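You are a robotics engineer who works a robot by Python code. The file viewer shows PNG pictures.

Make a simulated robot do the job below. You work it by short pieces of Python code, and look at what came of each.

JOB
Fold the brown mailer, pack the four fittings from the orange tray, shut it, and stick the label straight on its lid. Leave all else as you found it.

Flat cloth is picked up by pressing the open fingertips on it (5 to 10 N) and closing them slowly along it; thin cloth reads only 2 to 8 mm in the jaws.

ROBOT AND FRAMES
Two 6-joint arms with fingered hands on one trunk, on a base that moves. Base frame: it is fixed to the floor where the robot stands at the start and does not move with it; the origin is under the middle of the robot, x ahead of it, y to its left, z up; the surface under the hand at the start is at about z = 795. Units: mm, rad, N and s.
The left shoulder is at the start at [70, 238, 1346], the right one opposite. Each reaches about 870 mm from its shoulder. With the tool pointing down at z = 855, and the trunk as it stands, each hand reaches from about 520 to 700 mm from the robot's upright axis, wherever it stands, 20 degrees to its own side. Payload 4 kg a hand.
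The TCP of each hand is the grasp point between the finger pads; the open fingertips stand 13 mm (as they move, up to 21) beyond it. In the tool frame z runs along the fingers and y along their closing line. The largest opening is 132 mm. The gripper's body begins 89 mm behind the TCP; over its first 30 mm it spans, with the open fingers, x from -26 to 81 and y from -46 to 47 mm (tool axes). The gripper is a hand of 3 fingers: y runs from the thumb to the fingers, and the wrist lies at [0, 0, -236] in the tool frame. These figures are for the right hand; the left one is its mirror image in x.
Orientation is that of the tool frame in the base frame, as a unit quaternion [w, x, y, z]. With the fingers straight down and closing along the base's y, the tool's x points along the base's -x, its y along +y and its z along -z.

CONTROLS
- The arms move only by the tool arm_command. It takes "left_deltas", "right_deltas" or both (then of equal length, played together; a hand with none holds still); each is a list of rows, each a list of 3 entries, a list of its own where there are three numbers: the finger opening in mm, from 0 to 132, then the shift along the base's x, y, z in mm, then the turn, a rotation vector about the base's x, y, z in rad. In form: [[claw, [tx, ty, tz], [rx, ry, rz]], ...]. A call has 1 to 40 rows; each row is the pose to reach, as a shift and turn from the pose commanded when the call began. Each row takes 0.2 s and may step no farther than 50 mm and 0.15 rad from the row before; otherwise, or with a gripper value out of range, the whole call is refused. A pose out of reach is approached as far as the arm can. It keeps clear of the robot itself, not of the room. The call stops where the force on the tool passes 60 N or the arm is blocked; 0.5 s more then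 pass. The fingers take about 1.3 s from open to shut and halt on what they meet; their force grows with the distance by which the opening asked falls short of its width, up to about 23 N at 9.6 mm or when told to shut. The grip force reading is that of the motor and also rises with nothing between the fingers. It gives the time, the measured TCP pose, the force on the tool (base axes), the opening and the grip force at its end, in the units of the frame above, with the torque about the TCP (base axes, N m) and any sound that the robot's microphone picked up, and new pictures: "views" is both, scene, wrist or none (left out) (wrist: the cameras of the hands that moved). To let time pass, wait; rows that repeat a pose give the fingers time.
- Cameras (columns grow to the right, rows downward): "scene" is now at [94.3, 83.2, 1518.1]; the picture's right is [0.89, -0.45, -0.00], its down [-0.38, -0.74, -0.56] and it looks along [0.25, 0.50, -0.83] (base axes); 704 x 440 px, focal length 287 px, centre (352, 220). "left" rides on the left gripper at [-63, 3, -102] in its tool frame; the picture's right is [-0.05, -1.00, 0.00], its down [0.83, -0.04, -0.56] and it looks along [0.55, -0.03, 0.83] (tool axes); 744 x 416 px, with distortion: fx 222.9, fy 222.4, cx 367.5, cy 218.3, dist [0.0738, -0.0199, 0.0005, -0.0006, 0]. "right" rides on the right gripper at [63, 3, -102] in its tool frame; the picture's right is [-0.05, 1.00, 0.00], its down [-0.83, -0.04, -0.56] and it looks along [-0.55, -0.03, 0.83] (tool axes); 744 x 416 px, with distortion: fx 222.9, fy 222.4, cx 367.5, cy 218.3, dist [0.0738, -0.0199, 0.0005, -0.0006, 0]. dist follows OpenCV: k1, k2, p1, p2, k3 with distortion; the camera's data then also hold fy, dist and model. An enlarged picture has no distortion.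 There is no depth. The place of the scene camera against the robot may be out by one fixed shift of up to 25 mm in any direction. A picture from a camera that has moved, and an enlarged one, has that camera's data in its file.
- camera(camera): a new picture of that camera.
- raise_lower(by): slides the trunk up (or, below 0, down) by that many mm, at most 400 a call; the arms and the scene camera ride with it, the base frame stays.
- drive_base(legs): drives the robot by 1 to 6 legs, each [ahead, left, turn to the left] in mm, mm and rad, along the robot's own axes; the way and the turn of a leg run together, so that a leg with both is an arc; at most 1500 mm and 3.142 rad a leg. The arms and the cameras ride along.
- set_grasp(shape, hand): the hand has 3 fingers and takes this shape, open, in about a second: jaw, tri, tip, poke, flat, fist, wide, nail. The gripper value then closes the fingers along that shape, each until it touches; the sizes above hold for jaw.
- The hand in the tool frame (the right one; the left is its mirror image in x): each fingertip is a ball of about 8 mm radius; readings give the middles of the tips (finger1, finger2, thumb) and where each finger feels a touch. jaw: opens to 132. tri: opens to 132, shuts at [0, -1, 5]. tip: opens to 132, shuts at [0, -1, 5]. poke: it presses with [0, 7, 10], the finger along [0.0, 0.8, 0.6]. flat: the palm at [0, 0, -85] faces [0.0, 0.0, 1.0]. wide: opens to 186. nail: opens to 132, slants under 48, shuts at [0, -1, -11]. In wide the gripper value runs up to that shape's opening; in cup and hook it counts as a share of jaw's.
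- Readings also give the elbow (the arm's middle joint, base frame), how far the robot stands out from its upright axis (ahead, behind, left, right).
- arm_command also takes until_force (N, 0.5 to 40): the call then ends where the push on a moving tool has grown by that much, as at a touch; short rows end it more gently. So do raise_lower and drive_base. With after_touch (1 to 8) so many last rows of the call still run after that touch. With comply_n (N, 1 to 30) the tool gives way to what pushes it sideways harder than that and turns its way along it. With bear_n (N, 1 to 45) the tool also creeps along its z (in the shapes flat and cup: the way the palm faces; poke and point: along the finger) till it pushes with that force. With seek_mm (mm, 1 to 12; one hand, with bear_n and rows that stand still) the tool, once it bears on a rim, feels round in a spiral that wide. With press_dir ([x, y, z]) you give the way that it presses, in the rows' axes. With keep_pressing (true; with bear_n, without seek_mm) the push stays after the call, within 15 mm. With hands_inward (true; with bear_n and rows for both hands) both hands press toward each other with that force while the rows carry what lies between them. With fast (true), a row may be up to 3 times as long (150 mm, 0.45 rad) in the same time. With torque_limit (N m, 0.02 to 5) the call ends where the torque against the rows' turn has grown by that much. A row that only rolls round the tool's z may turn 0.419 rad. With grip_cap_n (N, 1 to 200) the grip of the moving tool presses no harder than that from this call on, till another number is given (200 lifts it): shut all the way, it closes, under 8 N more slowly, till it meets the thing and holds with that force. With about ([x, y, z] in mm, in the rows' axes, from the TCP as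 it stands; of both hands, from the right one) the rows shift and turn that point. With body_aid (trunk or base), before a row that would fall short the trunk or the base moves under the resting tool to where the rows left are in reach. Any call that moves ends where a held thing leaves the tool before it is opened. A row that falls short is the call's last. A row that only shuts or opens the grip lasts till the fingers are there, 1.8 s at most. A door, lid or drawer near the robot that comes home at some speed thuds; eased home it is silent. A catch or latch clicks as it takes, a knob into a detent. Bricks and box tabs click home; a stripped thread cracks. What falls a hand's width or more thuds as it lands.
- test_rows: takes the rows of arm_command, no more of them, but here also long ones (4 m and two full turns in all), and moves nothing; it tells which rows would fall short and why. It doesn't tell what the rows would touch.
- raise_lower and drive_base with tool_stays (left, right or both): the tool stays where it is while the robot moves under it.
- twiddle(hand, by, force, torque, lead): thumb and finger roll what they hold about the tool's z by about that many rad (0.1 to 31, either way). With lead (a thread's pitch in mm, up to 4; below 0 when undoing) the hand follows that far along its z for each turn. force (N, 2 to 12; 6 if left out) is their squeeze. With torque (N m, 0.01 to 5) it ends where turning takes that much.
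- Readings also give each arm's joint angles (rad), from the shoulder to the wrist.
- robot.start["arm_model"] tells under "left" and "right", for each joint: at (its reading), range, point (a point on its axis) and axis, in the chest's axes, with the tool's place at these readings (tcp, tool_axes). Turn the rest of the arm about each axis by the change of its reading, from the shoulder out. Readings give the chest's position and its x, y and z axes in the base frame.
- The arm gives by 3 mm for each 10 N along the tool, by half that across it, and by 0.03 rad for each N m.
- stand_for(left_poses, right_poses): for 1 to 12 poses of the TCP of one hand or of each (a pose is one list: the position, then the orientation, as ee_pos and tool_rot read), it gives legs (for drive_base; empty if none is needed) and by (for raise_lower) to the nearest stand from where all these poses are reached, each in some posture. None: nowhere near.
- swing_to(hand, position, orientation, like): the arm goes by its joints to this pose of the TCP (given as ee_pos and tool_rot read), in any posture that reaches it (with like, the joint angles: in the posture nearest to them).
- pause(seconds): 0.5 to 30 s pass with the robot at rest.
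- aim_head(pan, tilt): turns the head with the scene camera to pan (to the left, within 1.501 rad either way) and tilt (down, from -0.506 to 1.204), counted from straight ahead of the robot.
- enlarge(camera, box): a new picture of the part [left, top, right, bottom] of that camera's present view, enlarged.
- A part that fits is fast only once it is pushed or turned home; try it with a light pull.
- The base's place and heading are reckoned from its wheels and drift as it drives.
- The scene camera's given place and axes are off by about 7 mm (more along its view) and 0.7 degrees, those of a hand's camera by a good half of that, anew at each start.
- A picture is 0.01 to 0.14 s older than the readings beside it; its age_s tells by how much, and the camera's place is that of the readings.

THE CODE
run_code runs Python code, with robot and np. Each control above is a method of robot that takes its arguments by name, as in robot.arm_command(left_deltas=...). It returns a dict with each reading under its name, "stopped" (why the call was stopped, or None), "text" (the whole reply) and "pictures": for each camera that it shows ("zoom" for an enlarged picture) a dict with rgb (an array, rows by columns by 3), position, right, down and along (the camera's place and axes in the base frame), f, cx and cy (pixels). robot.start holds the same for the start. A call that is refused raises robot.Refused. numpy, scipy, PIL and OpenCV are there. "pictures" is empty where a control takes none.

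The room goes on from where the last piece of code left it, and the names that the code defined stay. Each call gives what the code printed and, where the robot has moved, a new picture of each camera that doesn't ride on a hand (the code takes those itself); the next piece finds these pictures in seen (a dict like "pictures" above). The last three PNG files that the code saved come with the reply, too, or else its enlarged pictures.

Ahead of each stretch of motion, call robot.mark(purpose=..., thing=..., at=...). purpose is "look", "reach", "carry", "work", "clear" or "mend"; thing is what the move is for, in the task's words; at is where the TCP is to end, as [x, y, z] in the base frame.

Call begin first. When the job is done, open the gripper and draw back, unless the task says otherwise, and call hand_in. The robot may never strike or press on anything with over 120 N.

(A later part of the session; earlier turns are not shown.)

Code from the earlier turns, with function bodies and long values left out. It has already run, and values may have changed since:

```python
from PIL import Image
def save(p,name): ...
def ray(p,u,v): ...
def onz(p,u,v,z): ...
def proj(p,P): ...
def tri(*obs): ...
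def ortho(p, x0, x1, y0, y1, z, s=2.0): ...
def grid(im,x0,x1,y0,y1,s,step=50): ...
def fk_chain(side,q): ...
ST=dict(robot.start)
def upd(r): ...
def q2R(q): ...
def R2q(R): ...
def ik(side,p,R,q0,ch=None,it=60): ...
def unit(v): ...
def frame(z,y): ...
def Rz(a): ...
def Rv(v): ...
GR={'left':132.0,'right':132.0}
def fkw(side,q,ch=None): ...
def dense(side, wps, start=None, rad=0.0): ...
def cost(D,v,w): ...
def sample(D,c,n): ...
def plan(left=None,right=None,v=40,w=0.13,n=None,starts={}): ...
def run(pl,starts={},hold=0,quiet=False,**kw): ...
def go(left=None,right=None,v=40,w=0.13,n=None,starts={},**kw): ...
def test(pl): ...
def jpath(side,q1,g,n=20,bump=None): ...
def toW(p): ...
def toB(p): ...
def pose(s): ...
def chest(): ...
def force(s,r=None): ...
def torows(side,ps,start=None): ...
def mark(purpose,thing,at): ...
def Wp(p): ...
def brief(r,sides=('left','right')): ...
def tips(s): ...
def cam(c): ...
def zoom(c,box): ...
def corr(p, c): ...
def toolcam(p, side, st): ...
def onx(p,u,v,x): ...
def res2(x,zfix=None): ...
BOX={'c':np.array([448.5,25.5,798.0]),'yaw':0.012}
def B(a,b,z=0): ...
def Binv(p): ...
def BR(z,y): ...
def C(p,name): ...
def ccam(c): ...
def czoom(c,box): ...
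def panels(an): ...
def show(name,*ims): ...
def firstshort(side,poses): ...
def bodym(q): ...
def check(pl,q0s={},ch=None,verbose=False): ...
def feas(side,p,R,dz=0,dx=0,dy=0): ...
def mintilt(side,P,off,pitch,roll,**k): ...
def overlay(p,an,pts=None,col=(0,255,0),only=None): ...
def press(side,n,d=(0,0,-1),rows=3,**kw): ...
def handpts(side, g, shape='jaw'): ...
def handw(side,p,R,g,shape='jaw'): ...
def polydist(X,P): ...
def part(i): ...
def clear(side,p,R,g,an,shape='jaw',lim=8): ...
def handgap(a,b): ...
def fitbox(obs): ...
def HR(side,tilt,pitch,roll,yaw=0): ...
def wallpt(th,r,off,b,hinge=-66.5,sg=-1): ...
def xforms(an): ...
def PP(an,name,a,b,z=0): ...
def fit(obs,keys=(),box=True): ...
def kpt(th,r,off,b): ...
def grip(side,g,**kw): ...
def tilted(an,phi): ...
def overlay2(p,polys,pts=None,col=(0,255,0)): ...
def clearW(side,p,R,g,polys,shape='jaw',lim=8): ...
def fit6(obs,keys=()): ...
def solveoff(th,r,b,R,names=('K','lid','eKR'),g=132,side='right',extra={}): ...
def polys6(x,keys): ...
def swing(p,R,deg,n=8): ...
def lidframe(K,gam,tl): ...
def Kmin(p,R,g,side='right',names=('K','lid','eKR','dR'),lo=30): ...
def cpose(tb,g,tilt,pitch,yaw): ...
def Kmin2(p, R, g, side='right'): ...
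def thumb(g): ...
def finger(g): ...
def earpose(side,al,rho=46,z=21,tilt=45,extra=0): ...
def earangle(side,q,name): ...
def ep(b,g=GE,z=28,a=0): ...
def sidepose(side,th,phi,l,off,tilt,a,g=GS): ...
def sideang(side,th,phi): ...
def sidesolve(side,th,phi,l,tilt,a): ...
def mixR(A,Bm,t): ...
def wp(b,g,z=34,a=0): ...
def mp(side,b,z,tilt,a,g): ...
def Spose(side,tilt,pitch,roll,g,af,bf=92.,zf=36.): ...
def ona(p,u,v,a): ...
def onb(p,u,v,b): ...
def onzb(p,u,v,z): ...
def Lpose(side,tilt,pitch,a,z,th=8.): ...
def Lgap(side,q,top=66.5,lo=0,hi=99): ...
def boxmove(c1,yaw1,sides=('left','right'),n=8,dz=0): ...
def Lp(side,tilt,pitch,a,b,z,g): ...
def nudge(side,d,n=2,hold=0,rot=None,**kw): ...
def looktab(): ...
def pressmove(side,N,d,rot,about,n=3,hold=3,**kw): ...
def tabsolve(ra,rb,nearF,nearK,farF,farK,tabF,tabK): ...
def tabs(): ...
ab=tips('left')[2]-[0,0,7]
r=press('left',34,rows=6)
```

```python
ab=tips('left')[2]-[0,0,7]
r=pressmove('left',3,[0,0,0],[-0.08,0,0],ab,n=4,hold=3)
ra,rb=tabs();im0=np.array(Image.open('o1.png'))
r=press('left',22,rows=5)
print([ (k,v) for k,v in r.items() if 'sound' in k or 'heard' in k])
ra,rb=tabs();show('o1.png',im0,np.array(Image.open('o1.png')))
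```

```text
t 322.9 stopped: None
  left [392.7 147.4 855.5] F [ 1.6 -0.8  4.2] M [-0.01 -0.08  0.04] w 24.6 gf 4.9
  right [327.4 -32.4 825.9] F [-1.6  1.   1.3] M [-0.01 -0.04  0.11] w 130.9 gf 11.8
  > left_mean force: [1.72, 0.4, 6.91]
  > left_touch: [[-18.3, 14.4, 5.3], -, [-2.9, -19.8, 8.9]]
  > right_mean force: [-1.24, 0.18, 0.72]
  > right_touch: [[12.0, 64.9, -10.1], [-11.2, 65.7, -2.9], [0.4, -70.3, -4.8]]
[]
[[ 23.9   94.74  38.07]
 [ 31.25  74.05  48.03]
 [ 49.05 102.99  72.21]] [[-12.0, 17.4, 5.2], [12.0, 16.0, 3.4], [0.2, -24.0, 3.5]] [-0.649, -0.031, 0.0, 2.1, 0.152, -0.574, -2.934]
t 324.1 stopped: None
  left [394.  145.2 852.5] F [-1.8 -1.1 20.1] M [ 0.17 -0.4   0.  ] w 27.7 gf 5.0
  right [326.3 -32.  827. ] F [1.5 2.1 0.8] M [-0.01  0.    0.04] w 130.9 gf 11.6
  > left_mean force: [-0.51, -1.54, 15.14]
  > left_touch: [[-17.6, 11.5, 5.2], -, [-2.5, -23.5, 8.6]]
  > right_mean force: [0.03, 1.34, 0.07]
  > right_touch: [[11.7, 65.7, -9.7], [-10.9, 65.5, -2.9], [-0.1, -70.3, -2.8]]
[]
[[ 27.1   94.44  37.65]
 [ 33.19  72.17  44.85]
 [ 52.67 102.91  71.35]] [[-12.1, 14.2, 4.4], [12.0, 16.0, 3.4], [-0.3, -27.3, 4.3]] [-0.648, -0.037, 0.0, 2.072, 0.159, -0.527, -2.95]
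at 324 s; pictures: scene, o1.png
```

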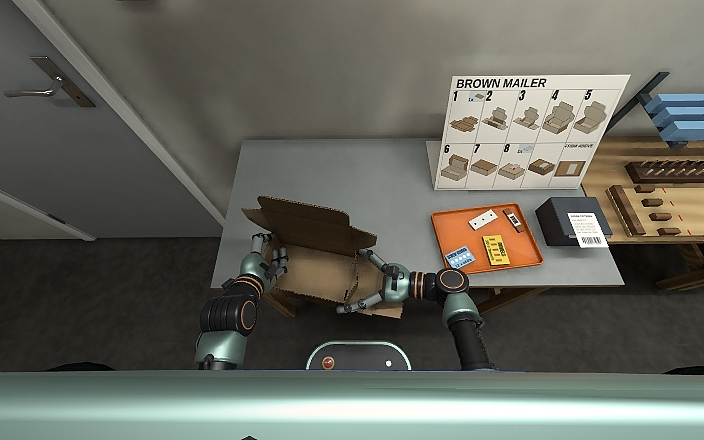

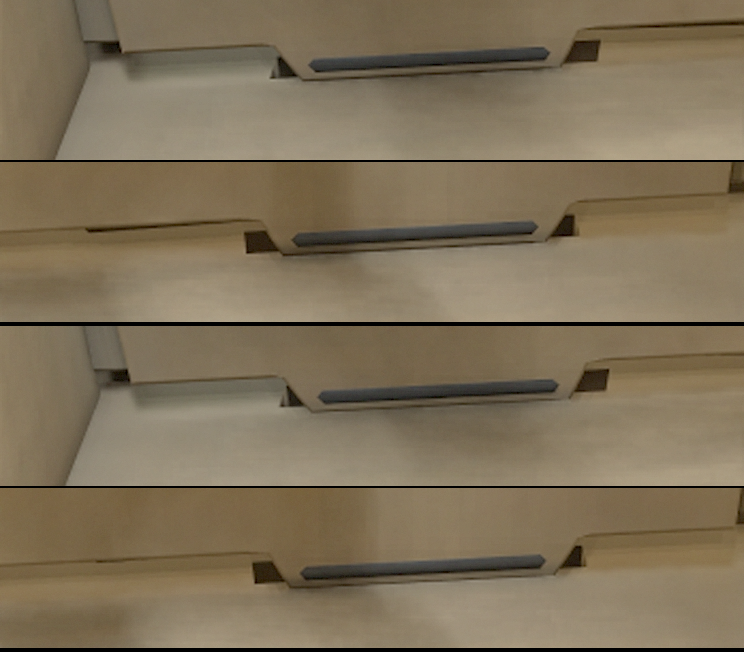

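```python
ab=tips('left')[2]-[0,0,7]
r=pressmove('left',26,[0,0.5,0],[0.055,0,0],ab,n=6,hold=2)
ra,rb=tabs()
```

```text
t 325.9 stopped: None
  left [393.3 146.6 849. ] F [-4.8 -7.2 24.2] M [ 0.13 -0.48  0.03] w 29.1 gf 5.1
  right [325.9 -30.9 827.3] F [2.4 4.3 0. ] M [0.   0.02 0.01] w 130.9 gf 11.7
  > left_mean force: [-2.99, -7.58, 25.19]
  > left_touch: [[-17.3, 13.3, 7.7], -, [-1.9, -25.0, 7.8]]
  > right_mean force: [0.89, 4.46, 0.12]
  > right_touch: [[11.7, 64.6, -9.5], [-10.8, 64.6, -3.1], [0.0, -69.5, -3.1]]
[]
[[ 26.27  96.67  34.36]
 [ 32.45  74.06  40.34]
 [ 52.88 103.65  70.81]] [[-12.1, 14.2, 4.4], [12.0, 16.0, 3.4], [0.5, -29.7, 4.2]] [-0.653, -0.077, 0.0, 2.053, 0.089, -0.482, -2.971]
at 326 s; pictures: scene, o1.png
```

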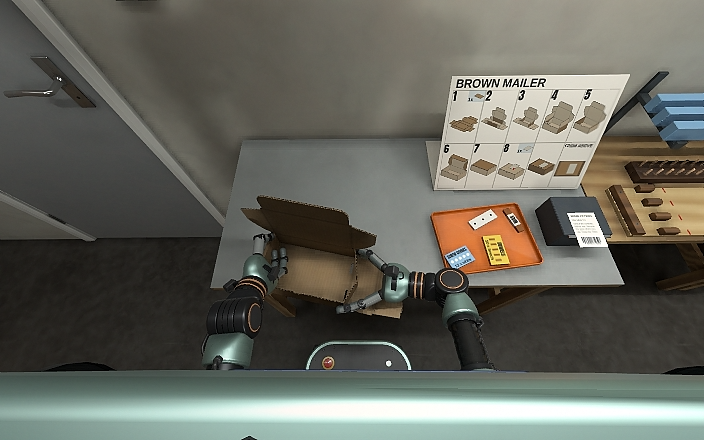

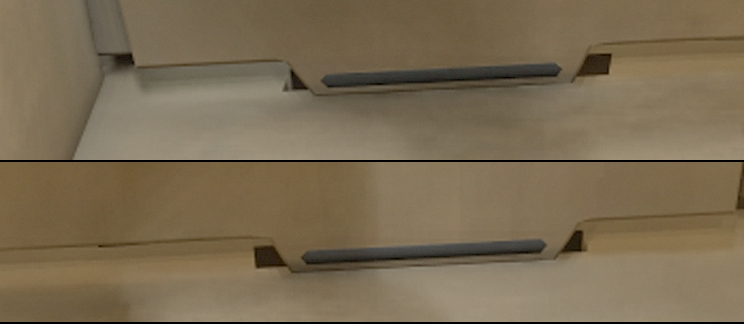

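```python
ab=tips('left')[2]-[0,0,7]
r=pressmove('left',11,[0,0.5,0],[0.03,0,0],ab,n=5,hold=3)
ra,rb=tabs()
```

```text
t 327.6 stopped: None
  left [393.7 147.5 852.5] F [ 1.6 -4.6 10.5] M [-0.   -0.2  -0.01] w 26.8 gf 5.3
  right [325.8 -31.8 827.8] F [0.5 3.8 0.5] M [ 0.02 -0.06  0.12] w 130.9 gf 11.7
  > left_mean force: [1.25, -5.31, 11.6]
  > left_touch: [[-16.3, 15.3, 7.8], -, [-2.8, -21.6, 7.8]]
  > right_mean force: [0.06, 3.25, 0.32]
  > right_touch: [[12.5, 65.3, -9.4], [-11.0, 64.3, -2.8], [0.4, -70.5, -3.7]]
[]
[[ 24.28  95.96  35.39]
 [ 32.45  75.15  43.57]
 [ 50.61 103.28  70.8 ]] [[-11.7, 18.0, 4.4], [12.0, 16.0, 3.4], [-0.5, -25.3, 3.9]] [-0.654, -0.096, 0.0, 2.075, 0.052, -0.517, -2.972]
at 328 s; pictures: scene, o1.png
```

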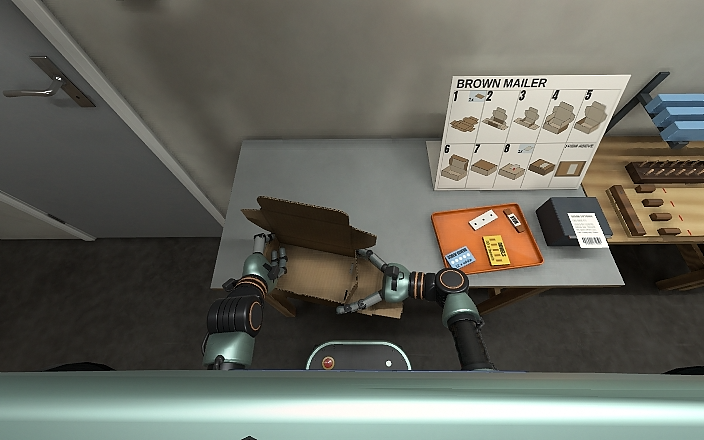

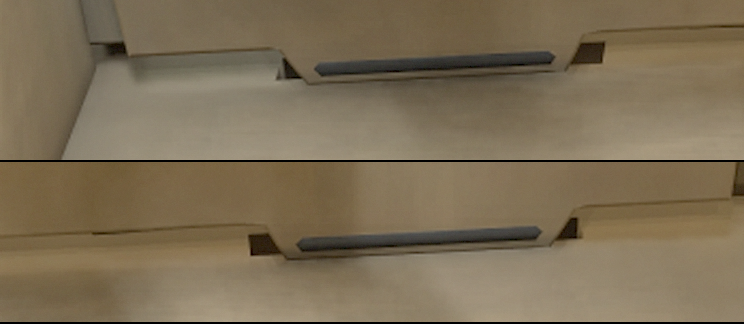

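```python
ab=tips('left')[2]-[0,0,7]
r=pressmove('left',5,[0,0.8,0],[0.02,0,0],ab,n=4,hold=4)
ra,rb=tabs()
```

```text
t 329.6 stopped: None
  left [394.2 149.2 855.7] F [ 1.7 -4.   5.3] M [-0.05 -0.05 -0.03] w 25.2 gf 4.9
  right [326.1 -31.9 827.7] F [-0.   2.4  1.7] M [-0.01 -0.04  0.19] w 130.9 gf 12.4
  > left_mean force: [2.85, -4.29, 6.14]
  > left_touch: [[-17.0, 17.1, 6.6], -, [-3.7, -19.9, 9.0]]
  > right_mean force: [-0.41, 3.17, 0.75]
  > right_touch: [[12.4, 64.7, -8.9], [-11.1, 65.6, -2.7], [-0.3, -70.4, -2.7]]
[]
[[ 24.18  97.57  37.35]
 [ 32.48  77.13  46.51]
 [ 50.74 103.23  72.58]] [[-11.6, 19.3, 5.1], [12.0, 16.0, 3.4], [0.5, -23.5, 4.5]] [-0.656, -0.099, 0.0, 2.087, 0.035, -0.529, -2.978]
at 330 s; pictures: scene, o1.png
```

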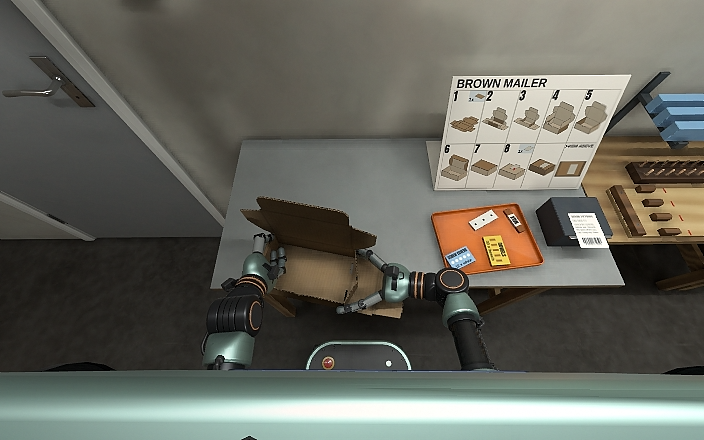

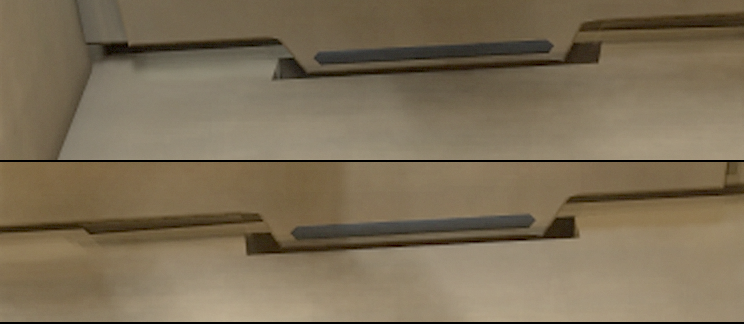

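```python
gm=lambda im:np.clip((im/255.)**0.6*330,0,255).astype(np.uint8)
re=czoom('right',[412,14,440,34]);rf=czoom('right',[276,22,304,42]);l1=czoom('left',[40,140,220,250])
show('o1.png',gm(re['rgb']),gm(rf['rgb']),gm(l1['rgb']))
print(robot.start['text'][-1500:] if 'text' in robot.start else robot.start.keys())
```

```text
time_s: 0.0
left_ee_pos: [263.2, 811.0, 988.0]
left_tool_rot: [0.0, 0.001, 1.0, -0.001]
left_contact_force: [0.6, -0.4, 0.4]
left_moment: [0.01, 0.01, 0.02]
left_grip_width: 131.9
left_grasp_force: 0.1
left_shape: jaw
left_fingertips: [[-11.7, 74.3, 4.5], [12.8, 73.6, 5.2], [0.6, -75.4, 3.9]]
left_joint angles: [-0.428, 1.524, 0.0, 0.744, 1.866, -1.251, 0.686]
left_elbow: [91.0, 557.9, 1320.0]
right_ee_pos: [622.7, 7.6, 893.7]
right_tool_rot: [-0.001, 0.001, 1.0, 0.0]
right_contact_force: [-0.7, 0.1, -0.1]
right_moment: [-0.01, -0.01, 0.01]
right_grip_width: 131.9
right_grasp_force: 0.1
right_shape: jaw
right_fingertips: [[11.9, 74.9, 5.3], [-12.0, 74.3, 5.3], [-0.3, -75.5, 4.0]]
right_joint angles: [1.093, -0.393, 0.0, 0.194, -0.182, -1.321, -1.173]
right_elbow: [346.0, -115.2, 1233.9]
trunk travel left (down, up): [-791.0, 149.0]
robot x, y, heading: [0.1, 1.8, -0.0]
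stands out: [671.0, 235.0, 896.0, 306.0]
chest position: [2.7, 3.0, 1346.1]
chest axes: [[1.0, 0.0, -0.0024], [0.0, 1.0, -0.0023], [0.0024, 0.0023, 1.0]]
head pan, tilt: [1.1, 0.979]
at 330 s; pictures: o1.png
```

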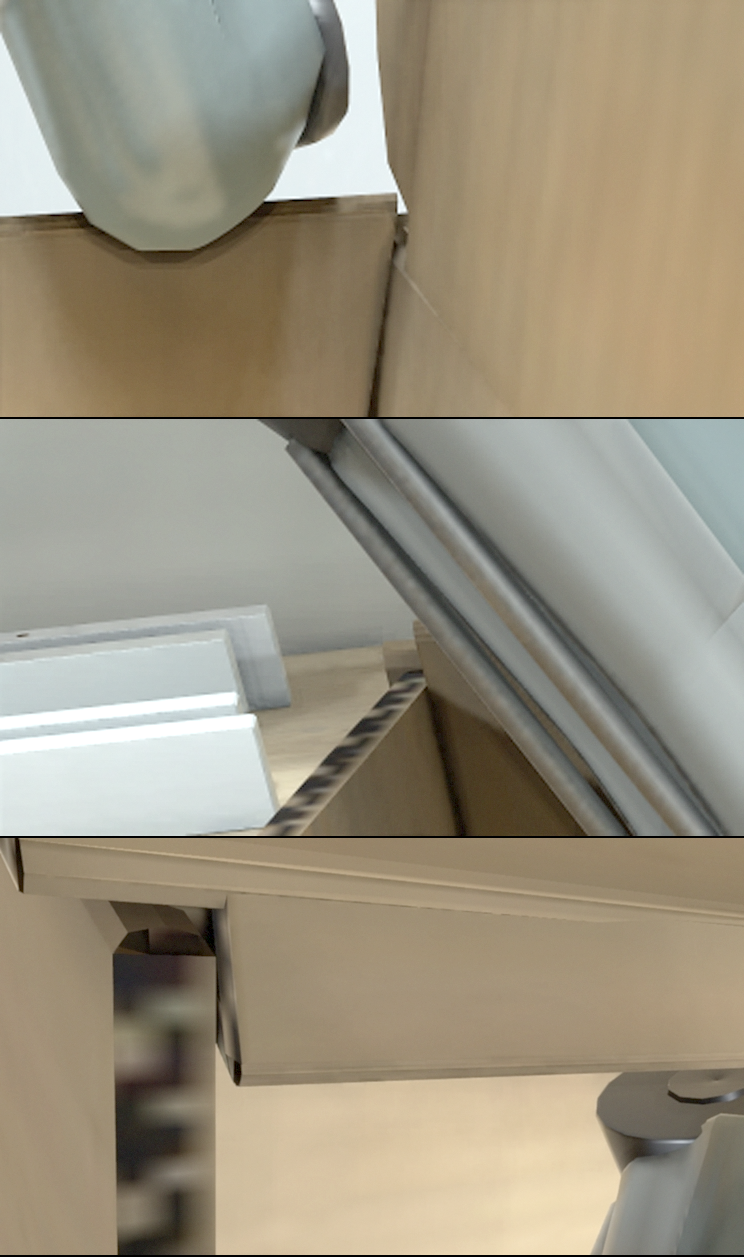

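```python
ab=tips('left')[2]-[0,0,7]
r=pressmove('left',3,[0,-1,0],[-0.30,0,0],ab,n=5,hold=2)
re0=czoom('right',[412,14,440,34]);ra0=czoom('right',[300,95,424,135])
r=press('left',26,rows=5)
re=czoom('right',[412,14,440,34]);ra=czoom('right',[300,95,424,135])
show('o1.png',gm(re0['rgb'][100:330]),gm(ra0['rgb'][60:300]),gm(re['rgb'][100:330]),gm(ra['rgb'][60:300]));print(Binv(tips('left')))
```

```text
t 331.4 stopped: None
  left [392.7 147.4 859.5] F [0.  0.2 5.2] M [ 0.03 -0.1   0.02] w 25.0 gf 3.5
  right [326.1 -31.8 827.7] F [0.2 1.2 1.8] M [-0.01 -0.01  0.21] w 130.9 gf 11.8
  > left_mean force: [0.67, 0.31, 5.16]
  > left_touch: [[-18.4, 14.1, 4.8], -, [-4.2, -20.5, 8.7]]
  > right_mean force: [-0.81, 0.89, 1.69]
  > right_touch: [[11.7, 65.2, -8.9], [-10.9, 64.8, -3.1], [0.1, -69.8, -2.5]]
[]
t 332.6 stopped: None
  left [392.8 147.9 854.8] F [-2.  -0.4 22.1] M [ 0.28 -0.47  0.05] w 26.4 gf 5.4
  right [325.3 -31.8 827.8] F [1.4 3.4 0.9] M [ 0.02 -0.02  0.12] w 130.9 gf 11.7
  > left_mean force: [-1.12, -0.29, 17.04]
  > left_touch: [[-18.3, 12.3, 4.4], -, [-2.5, -22.8, 8.5]]
  > right_mean force: [0.74, 2.85, 0.45]
  > right_touch: [[11.6, 65.0, -8.7], [-11.0, 64.3, -2.5], [0.1, -69.6, -3.5]]
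[[ 24.53  93.37  39.93]
 [ 32.53  73.07  50.9 ]
 [ 49.77 107.23  69.68]]
at 333 s; pictures: scene, o1.png
```

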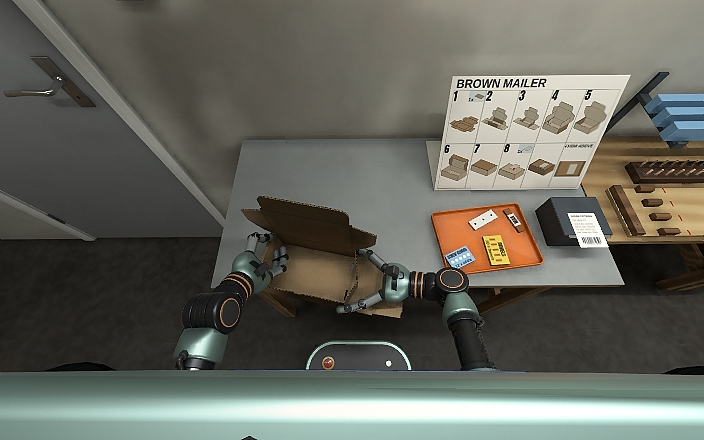

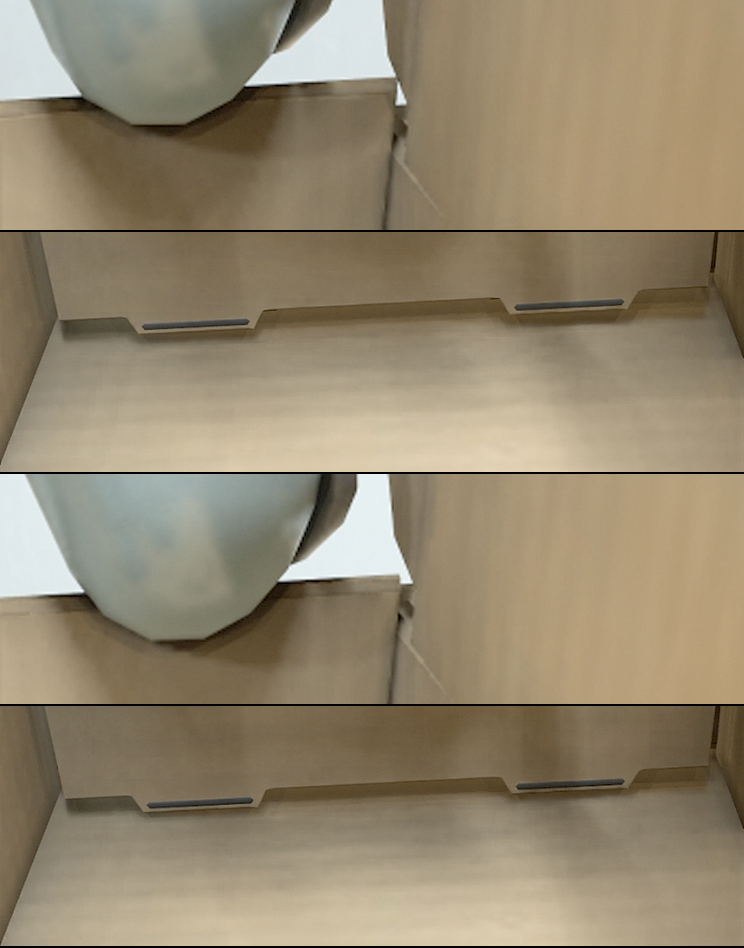

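```python
r=upd(robot.pause(seconds=5));brief(r)
r=press('left',4,rows=3)
ab=tips('left')[2]-[0,0,7]
r=pressmove('left',4,[0,0.5,0],[0.22,0,0],ab,n=5,hold=1)
ra,rb=tabs()
```

```text
t 337.6 stopped: None
  left [392.8 147.7 854.7] F [-3.2 -0.8 23.2] M [ 0.25 -0.46  0.03] w 26.7 gf 5.0
  right [325.5 -31.8 827.1] F [ 0.5  3.1 -0.4] M [-0.01  0.01  0.1 ] w 130.9 gf 12.1
  > left_mean force: [-2.81, -1.4, 22.82]
  > left_touch: [[-18.4, 12.0, 5.0], -, [-2.7, -22.3, 8.2]]
  > right_mean force: [0.5, 3.41, 0.01]
  > right_touch: [[12.3, 65.0, -9.9], [-11.2, 65.3, -3.0], [0.2, -69.1, -3.4]]
t 338.6 stopped: None
  left [394.1 147.4 857.1] F [2.4 0.1 8. ] M [ 0.05 -0.14  0.01] w 25.1 gf 5.3
  right [325.9 -31.  827. ] F [-1.4  1.4  0.9] M [-0.01 -0.06  0.14] w 130.9 gf 12.1
  > left_mean force: [0.78, -0.79, 12.44]
  > left_touch: [[-17.4, 13.7, 4.7], -, [-4.4, -20.8, 7.7]]
  > right_mean force: [-1.28, 2.07, 1.01]
  > right_touch: [[11.9, 64.7, -8.8], [-10.8, 64.5, -3.5], [0.6, -70.4, -3.9]]
t 340.4 stopped: None
  left [394.6 146.9 856.7] F [ 0.8 -3.9  2.5] M [-0.02 -0.04  0.  ] w 23.5 gf 2.1
  right [326.4 -31.  827. ] F [0.5 2.7 1.2] M [-0.02 -0.05  0.25] w 130.9 gf 12.1
  > left_touch: [[-16.4, 16.6, 8.1], -, [-4.9, -17.4, 7.5]]
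  > right_touch: [[12.2, 65.2, -9.0], [-10.7, 64.8, -2.6], [0.0, -69.8, -2.4]]
[]
[[ 25.41  94.64  38.68]
 [ 34.08  74.53  48.32]
 [ 50.08 101.9   71.52]] [[-12.2, 18.2, 5.2], [11.6, 15.8, 4.5], [-0.1, -21.7, 4.0]] [-0.651, -0.042, 0.0, 2.101, 0.133, -0.572, -2.937]
at 340 s; pictures: scene, o1.png
```

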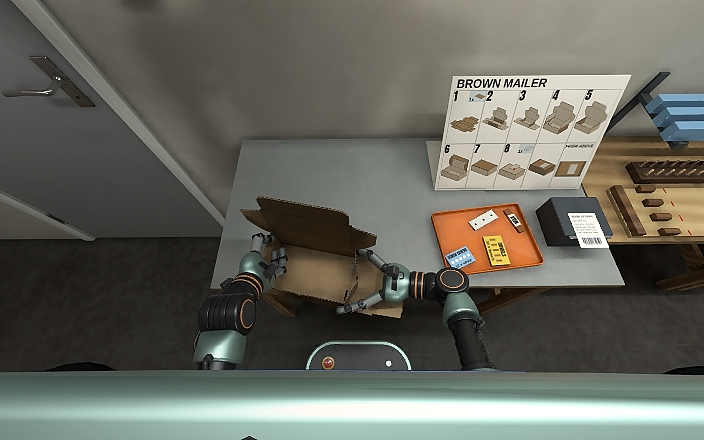

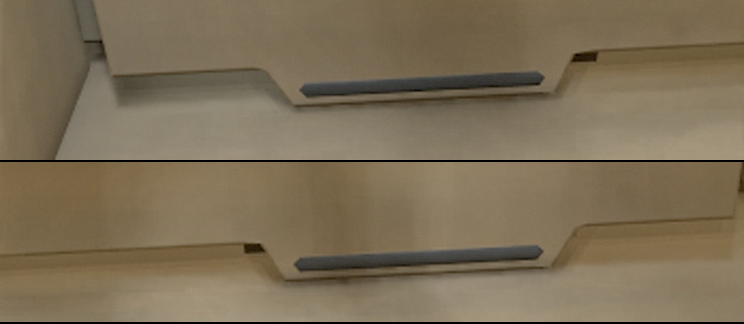

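```python
r=nudge('left',[0,3.2,0.8],n=2)
ra,rb=tabs();im0=np.array(Image.open('o1.png'))
l2=czoom('left',[340,150,480,240]);re=czoom('right',[412,14,440,34])
show('o1.png',im0,gm(re['rgb'][100:330]),l2['rgb'])
```

```text
left 2 rows; err 0.0 margins [0.52 0.38 0.42 2.73 1.43 0.08] body 0.134 jump 0.02 q_end [-0.63 -0.02  0.    2.09  0.13 -0.58 -2.91]
t 341.4 stopped: None
  left [392.6 151.5 858.7] F [ 0.4 -8.7  4.2] M [-0.13 -0.07  0.  ] w 23.5 gf 2.2
  right [326.6 -29.9 827.1] F [1.  6.3 0. ] M [ 0.02 -0.05  0.29] w 130.9 gf 11.9
  > left_touch: [[-16.9, 17.6, 10.6], -, [-5.3, -16.2, 8.0]]
  > right_touch: [[11.9, 64.8, -9.2], [-10.1, 65.5, -3.5], [0.1, -70.0, -2.5]]
[[ 21.78  97.88  39.79]
 [ 29.96  77.01  49.12]
 [ 47.28 106.    73.61]] [[-11.8, 19.8, 5.0], [12.4, 18.1, 4.0], [-0.1, -21.7, 4.0]] [-0.653, -0.028, 0.0, 2.105, 0.131, -0.569, -2.927]
at 341 s; pictures: scene, o1.png
```

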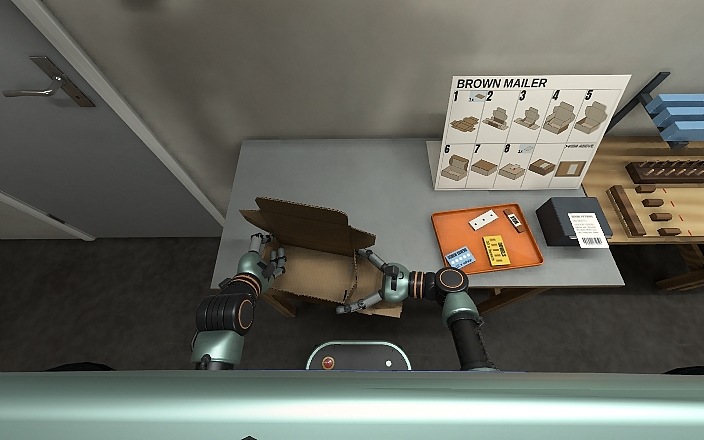

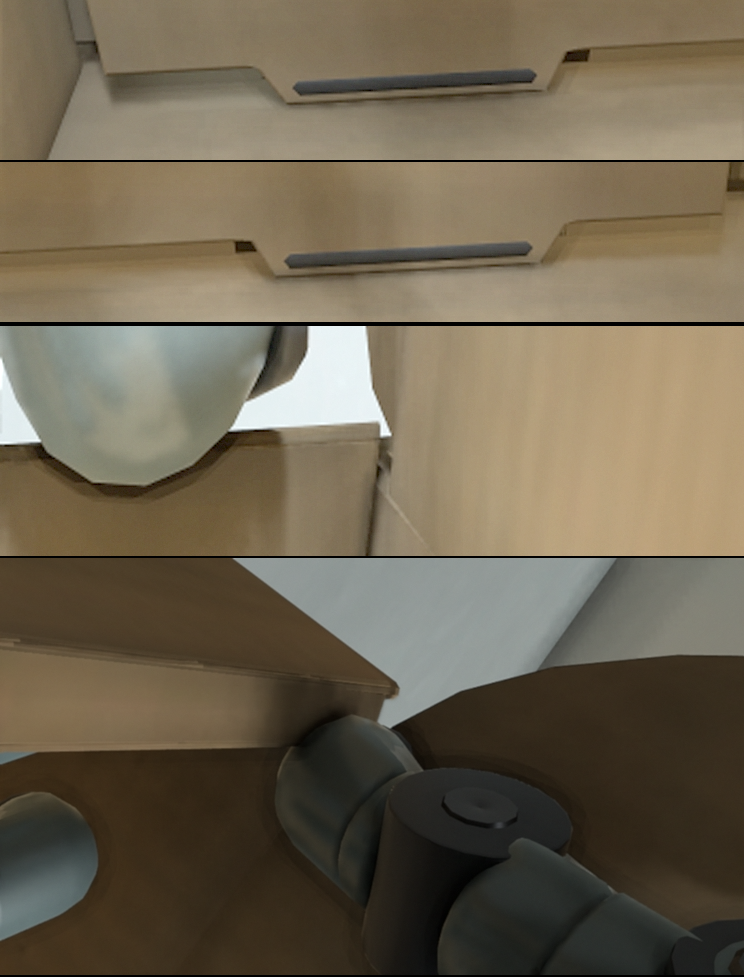

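```python
GR['left']=27.5
r=nudge('left',[0,0,2.0],n=1,hold=2)
ra,rb=tabs();im0=np.array(Image.open('o1.png'))
l2=czoom('left',[340,150,480,240]);re=czoom('right',[412,14,440,34])
show('o1.png',im0,gm(re['rgb'][100:330]),l2['rgb'])
```

```text
left 1 rows; err 0.0 margins [0.51 0.39 0.41 2.73 1.43 0.09] body 0.145 jump 0.02 q_end [-0.65 -0.02  0.    2.11  0.13 -0.58 -2.91]
t 342.5 stopped: None
  left [392.6 152.  859.2] F [ 1.7 -3.5  2.5] M [-0.07  0.   -0.03] w 26.5 gf 0.0
  right [326.7 -29.8 827.1] F [0.1 5.7 1.2] M [-0.01 -0.04  0.35] w 130.9 gf 12.0
  > left_mean force: [2.12, -4.24, 1.94]
  > left_touch: [[-17.6, 18.8, 7.5], -, -]
  > right_mean force: [-1.29, 4.82, 1.21]
  > right_touch: [[12.3, 64.2, -9.5], [-10.9, 65.0, -2.9], [-0.1, -69.7, -3.1]]
[[ 21.19  97.59  40.07]
 [ 28.24  75.91  46.36]
 [ 47.97 106.92  73.96]] [[-11.3, 20.6, 4.7], [12.3, 22.0, 4.7], [-0.3, -22.2, 4.7]] [-0.654, -0.03, 0.0, 2.108, 0.127, -0.572, -2.927]
at 342 s; pictures: scene, o1.png
```

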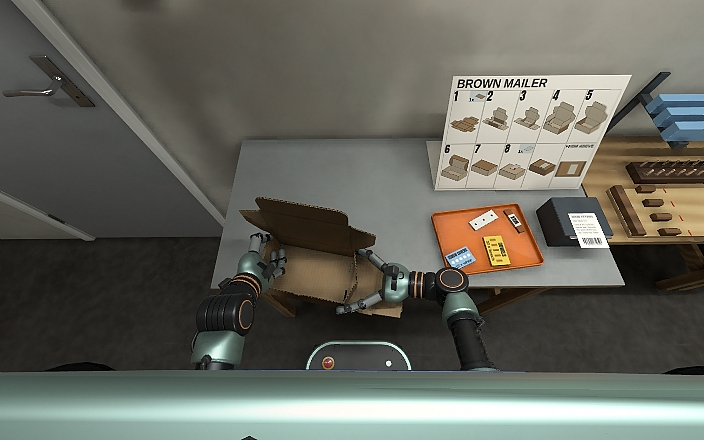

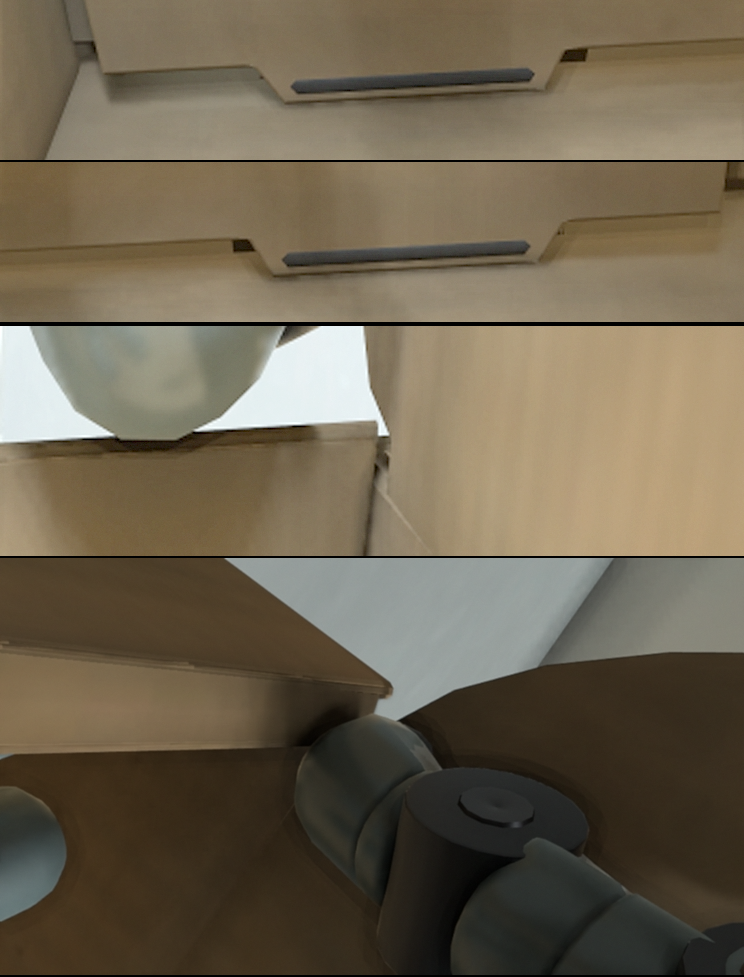

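```python
r=nudge('left',[0,4.0,-0.5],n=5,hold=2)
print([ (k,v) for k,v in r.items() if 'sound' in k or 'heard' in k])
ra,rb=tabs();im0=np.array(Image.open('o1.png'))
l2=czoom('left',[340,150,480,240]);re=czoom('right',[412,14,440,34])
show('o1.png',im0,gm(re['rgb'][100:330]),l2['rgb'])
```

```text
left 5 rows; err 0.0 margins [0.5  0.39 0.41 2.73 1.43 0.1 ] body 0.152 jump 0.02 q_end [-0.65  0.01  0.    2.1   0.13 -0.57 -2.89]
t 344.0 stopped: None
  left [393.1 154.6 860.4] F [-0.8 -9.2  4. ] M [-0.19  0.04  0.07] w 26.6 gf 0.1
  right [327.1 -30.6 826.2] F [1.2 7.3 0.3] M [ 0.06 -0.01  0.26] w 131.0 gf 12.1
  > left_mean force: [1.17, -9.63, 4.98]
  > left_touch: [[-16.5, 20.9, 10.1], -, -]
  > right_mean force: [-0.2, 8.12, 0.54]
  > right_touch: [[12.3, 65.2, -8.4], [-10.5, 64.7, -2.0], [0.3, -69.8, -3.0]]
[]
[[ 19.43  99.76  38.93]
 [ 28.24  78.39  47.73]
 [ 47.93 109.64  75.08]] [[-12.4, 23.3, 4.8], [12.3, 22.0, 4.7], [-0.3, -22.2, 4.7]] [-0.651, -0.009, 0.0, 2.108, 0.131, -0.576, -2.901]
at 344 s; pictures: scene, o1.png
```

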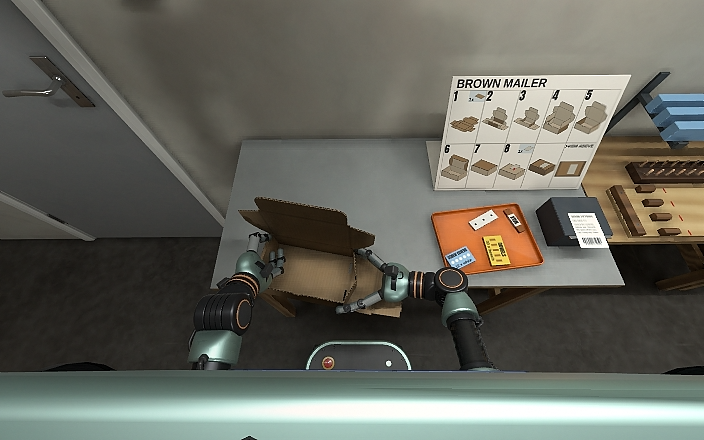

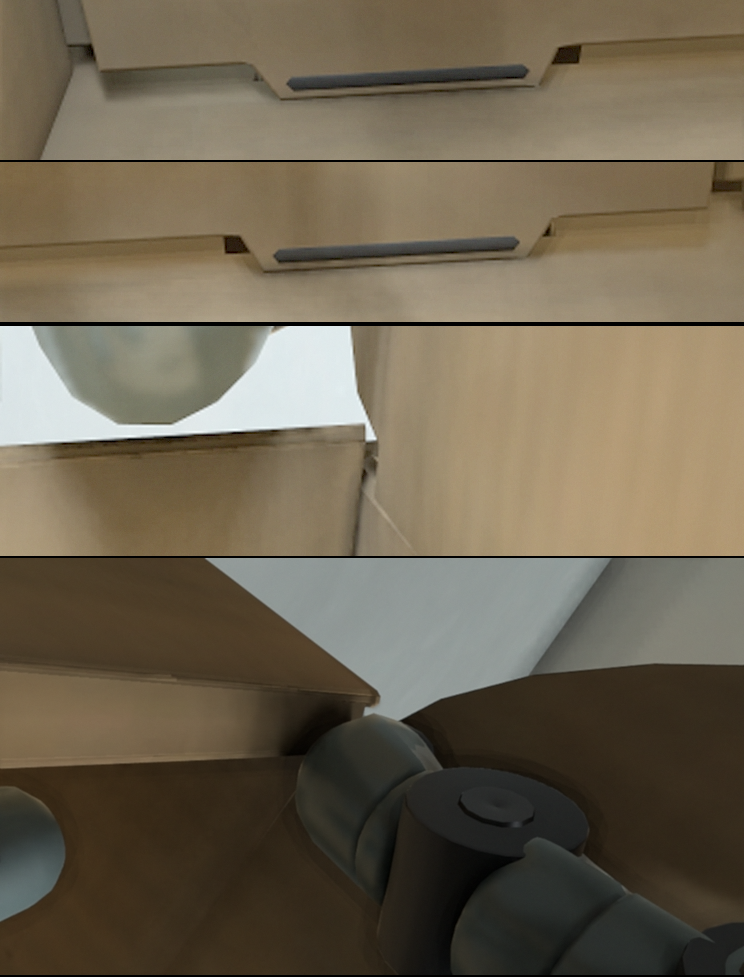

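```python
r=nudge('left',[0,3.5,0.8],n=5,hold=2)
print([ (k,v) for k,v in r.items() if 'sound' in k or 'heard' in k])
ra,rb=tabs();im0=np.array(Image.open('o1.png'))
l2=czoom('left',[340,150,480,240]);re=czoom('right',[412,14,440,34])
show('o1.png',im0,gm(re['rgb'][100:330]),l2['rgb'])
```

```text
left 5 rows; err 0.0 margins [0.51 0.42 0.41 2.72 1.43 0.12] body 0.179 jump 0.03 q_end [-0.64  0.03  0.    2.11  0.14 -0.58 -2.86]
t 345.5 stopped: None
  left [393.4 157.8 859.1] F [-1.1 -9.3  4. ] M [-0.2   0.05  0.09] w 26.5 gf 0.0
  right [327.4 -29.2 826.9] F [ 1.7  9.1 -0.1] M [ 0.01 -0.03  0.14] w 131.0 gf 11.9
  > left_mean force: [0.24, -10.41, 3.79]
  > left_touch: [[-15.2, 21.1, 8.7], -, -]
  > right_mean force: [-0.33, 8.86, 0.11]
  > right_touch: [[12.4, 64.9, -5.9], [-10.2, 64.9, 0.1], [-0.2, -70.1, -1.7]]
[]
[[ 20.27 102.68  37.52]
 [ 28.11  81.56  46.46]
 [ 47.69 112.93  73.75]] [[-11.9, 22.9, 5.7], [12.3, 22.0, 4.7], [-0.3, -22.2, 4.7]] [-0.653, 0.007, 0.0, 2.112, 0.133, -0.579, -2.883]
at 346 s; pictures: scene, o1.png
```

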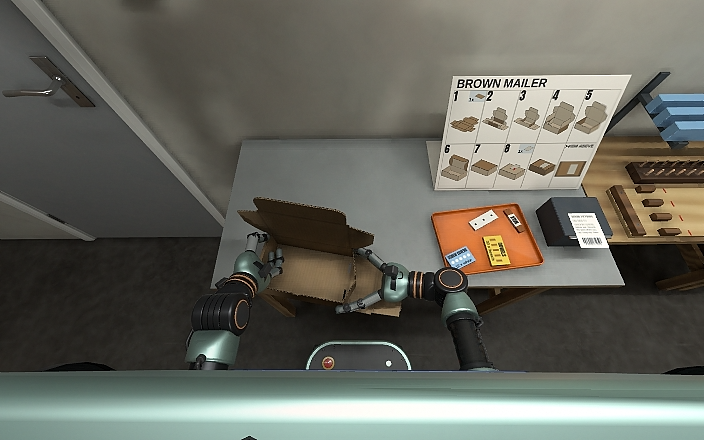

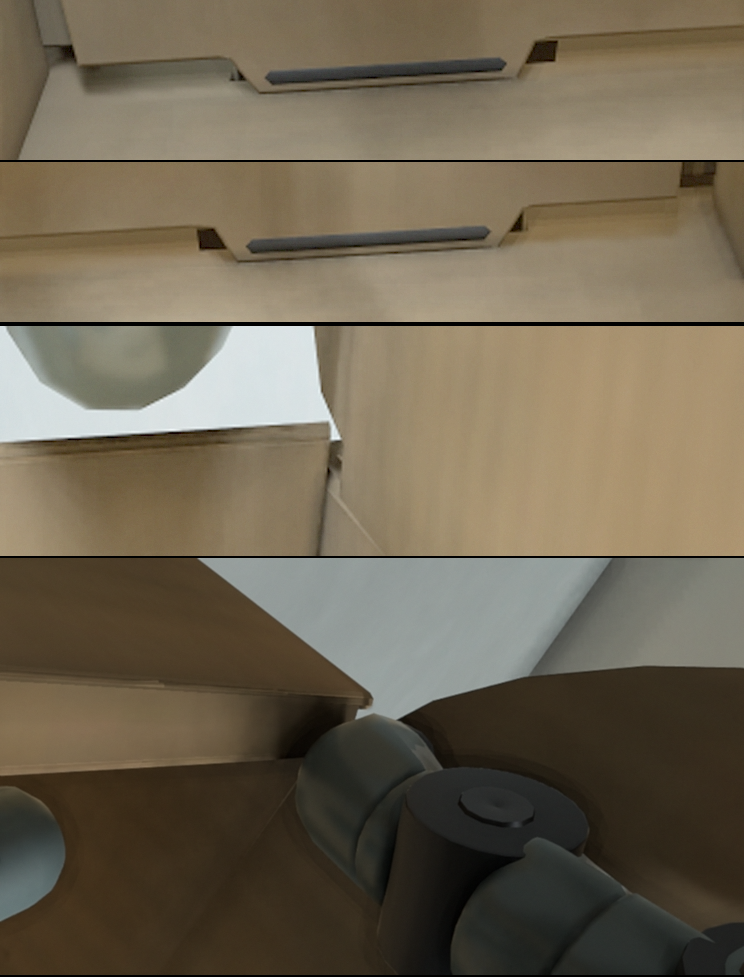

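```python
r=upd(robot.arm_command(right_deltas=[[0.,[0,0,0],[0,0,0]]]*2,grip_cap_n=19));brief(r,['right'])
r=nudge('left',[0,1.2,1.6],n=4,hold=2)
print([ (k,v) for k,v in r.items() if 'sound' in k or 'heard' in k])
ra,rb=tabs();im0=np.array(Image.open('o1.png'))
l2=czoom('left',[340,150,480,240]);re=czoom('right',[412,14,440,34])
show('o1.png',im0,gm(re['rgb'][100:330]),l2['rgb'])
```

```text
t 346.3 stopped: None
  right [327.7 -29.3 826.9] F [ 1.5  8.6 -0.5] M [-0.03 -0.01  0.12] w 130.0 gf 19.0
  > left_mean force: [0.82, -9.08, 2.17]
  > left_touch: [[-16.0, 19.5, 7.3], -, -]
  > right_mean force: [-0.16, 8.2, 0.26]
  > right_touch: [[12.4, 64.2, -5.3], [-10.6, 64.9, 0.7], [-0.6, -69.9, -2.1]]
left 4 rows; err 0.0 margins [0.51 0.42 0.41 2.73 1.43 0.13] body 0.178 jump 0.01 q_end [-0.65  0.02  0.    2.1   0.13 -0.58 -2.87]
t 347.6 stopped: None
  left [393.3 159.4 859. ] F [-1.5 -8.5  1.2] M [-0.17  0.06  0.1 ] w 26.7 gf 0.1
  right [327.7 -29.1 826.9] F [1.1 8.5 0.3] M [-0.02 -0.06  0.13] w 129.9 gf 18.7
  > left_mean force: [0.0, -8.3, 0.49]
  > left_touch: [[-16.2, 20.0, 5.9], -, -]
  > right_mean force: [-0.24, 8.7, 0.8]
  > right_touch: [[11.7, 63.8, -5.3], [-11.0, 64.9, 1.4], [-0.6, -70.1, -1.9]]
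[]
[[ 20.4  104.93  36.57]
 [ 27.58  83.19  46.37]
 [ 47.3  114.52  73.61]] [[-12.5, 22.9, 6.8], [12.3, 22.0, 4.7], [-0.3, -22.2, 4.7]] [-0.651, 0.014, 0.0, 2.112, 0.129, -0.581, -2.876]
at 348 s; pictures: scene, o1.png
```

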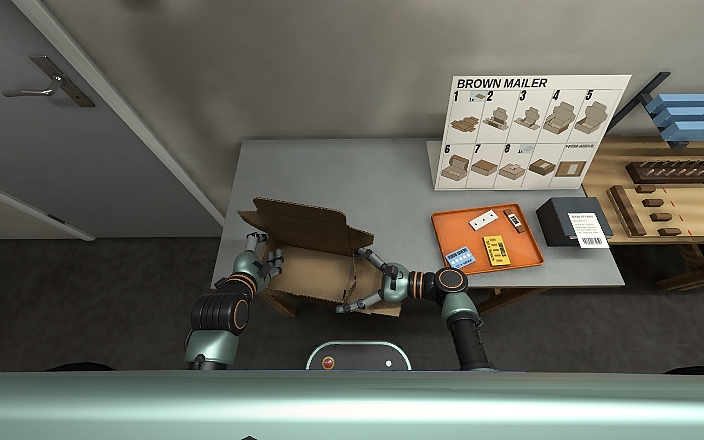

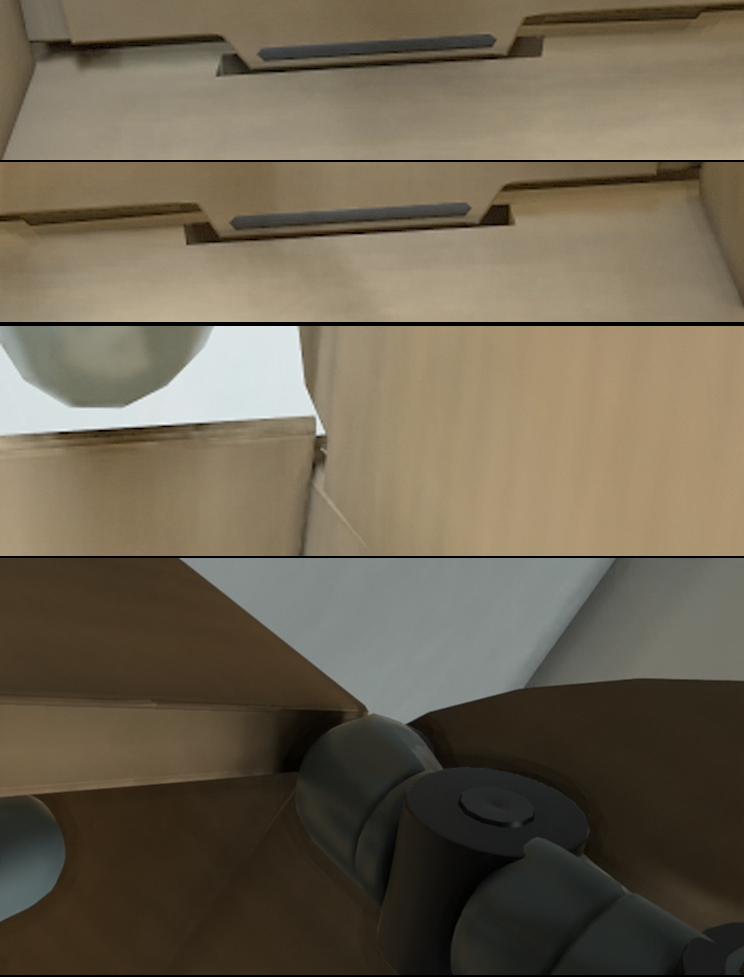

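```python
s=ccam('scene');ims=[]
for a_ in (45,22,-35):
    u,v=proj(s,np.array([B(a_,104,2)]))[0]
    zq=czoom('scene',[int(u)-12,int(v)-7,int(u)+12,int(v)+8]);ims.append(gm(zq['rgb']))
show('o1.png',*ims);print(zq['f'])
```

```text
4593.2
at 348 s; pictures: o1.png
```

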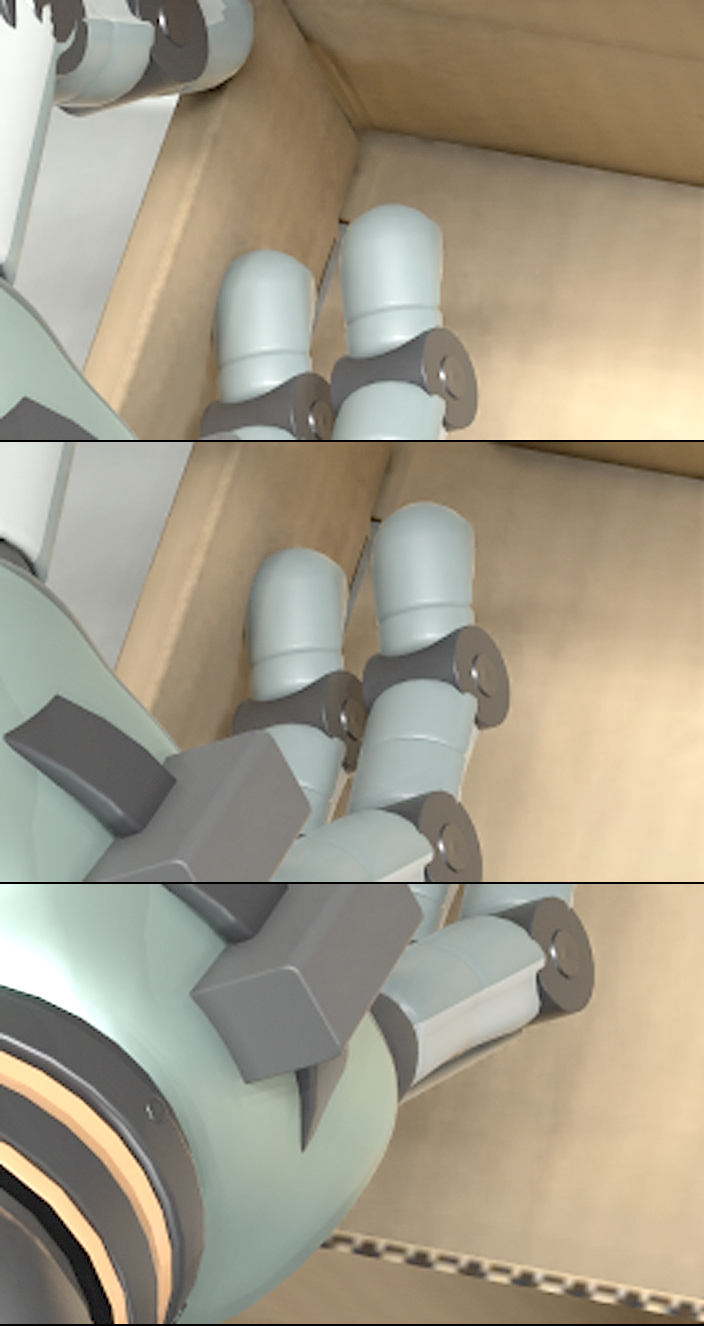

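```python
p,R=pose('left');fb=tips('left')[0];Q=Rz(BOX['yaw']);Rr=Rv(Q@np.array([-0.05,0,0]))
r=go(left=[(fb+Rr@(p-fb)+Q@[0,-4.6,0],Rr@R,GR['left'])],n=3,hold=1)
ra,rb=tabs();im0=np.array(Image.open('o1.png'))
l2=czoom('left',[340,150,480,240]);re=czoom('right',[405,14,440,34])
show('o1.png',im0,gm(re['rgb'][50:330]),l2['rgb'])
```

```text
left 3 rows; err 0.0 margins [0.51 0.44 0.41 2.67 1.42 0.14] body 0.195 jump 0.03 q_end [-0.64  0.05  0.    2.1   0.19 -0.59 -2.85]
t 348.9 stopped: None
  left [393.2 157.4 858.1] F [-0.6 -3.6  0.2] M [-0.1  -0.01  0.05] w 27.9 gf 0.0
  right [327.5 -30.5 826.8] F [2.  4.8 0.3] M [-0.03 -0.08  0.11] w 129.9 gf 19.1
  > left_touch: [[-16.5, 17.9, 4.9], -, [-0.2, -15.4, 9.4]]
  > right_touch: [[11.4, 64.2, -4.5], [-11.1, 64.8, -0.4], [0.3, -69.6, -2.2]]
[[ 20.66 102.24  37.84]
 [ 27.89  80.54  46.42]
 [ 47.54 113.4   72.76]] [[-12.1, 21.2, 5.5], [12.3, 22.0, 4.7], [-0.4, -22.7, 4.2]] [-0.646, 0.035, 0.0, 2.112, 0.178, -0.597, -2.857]
at 349 s; pictures: scene, o1.png
```

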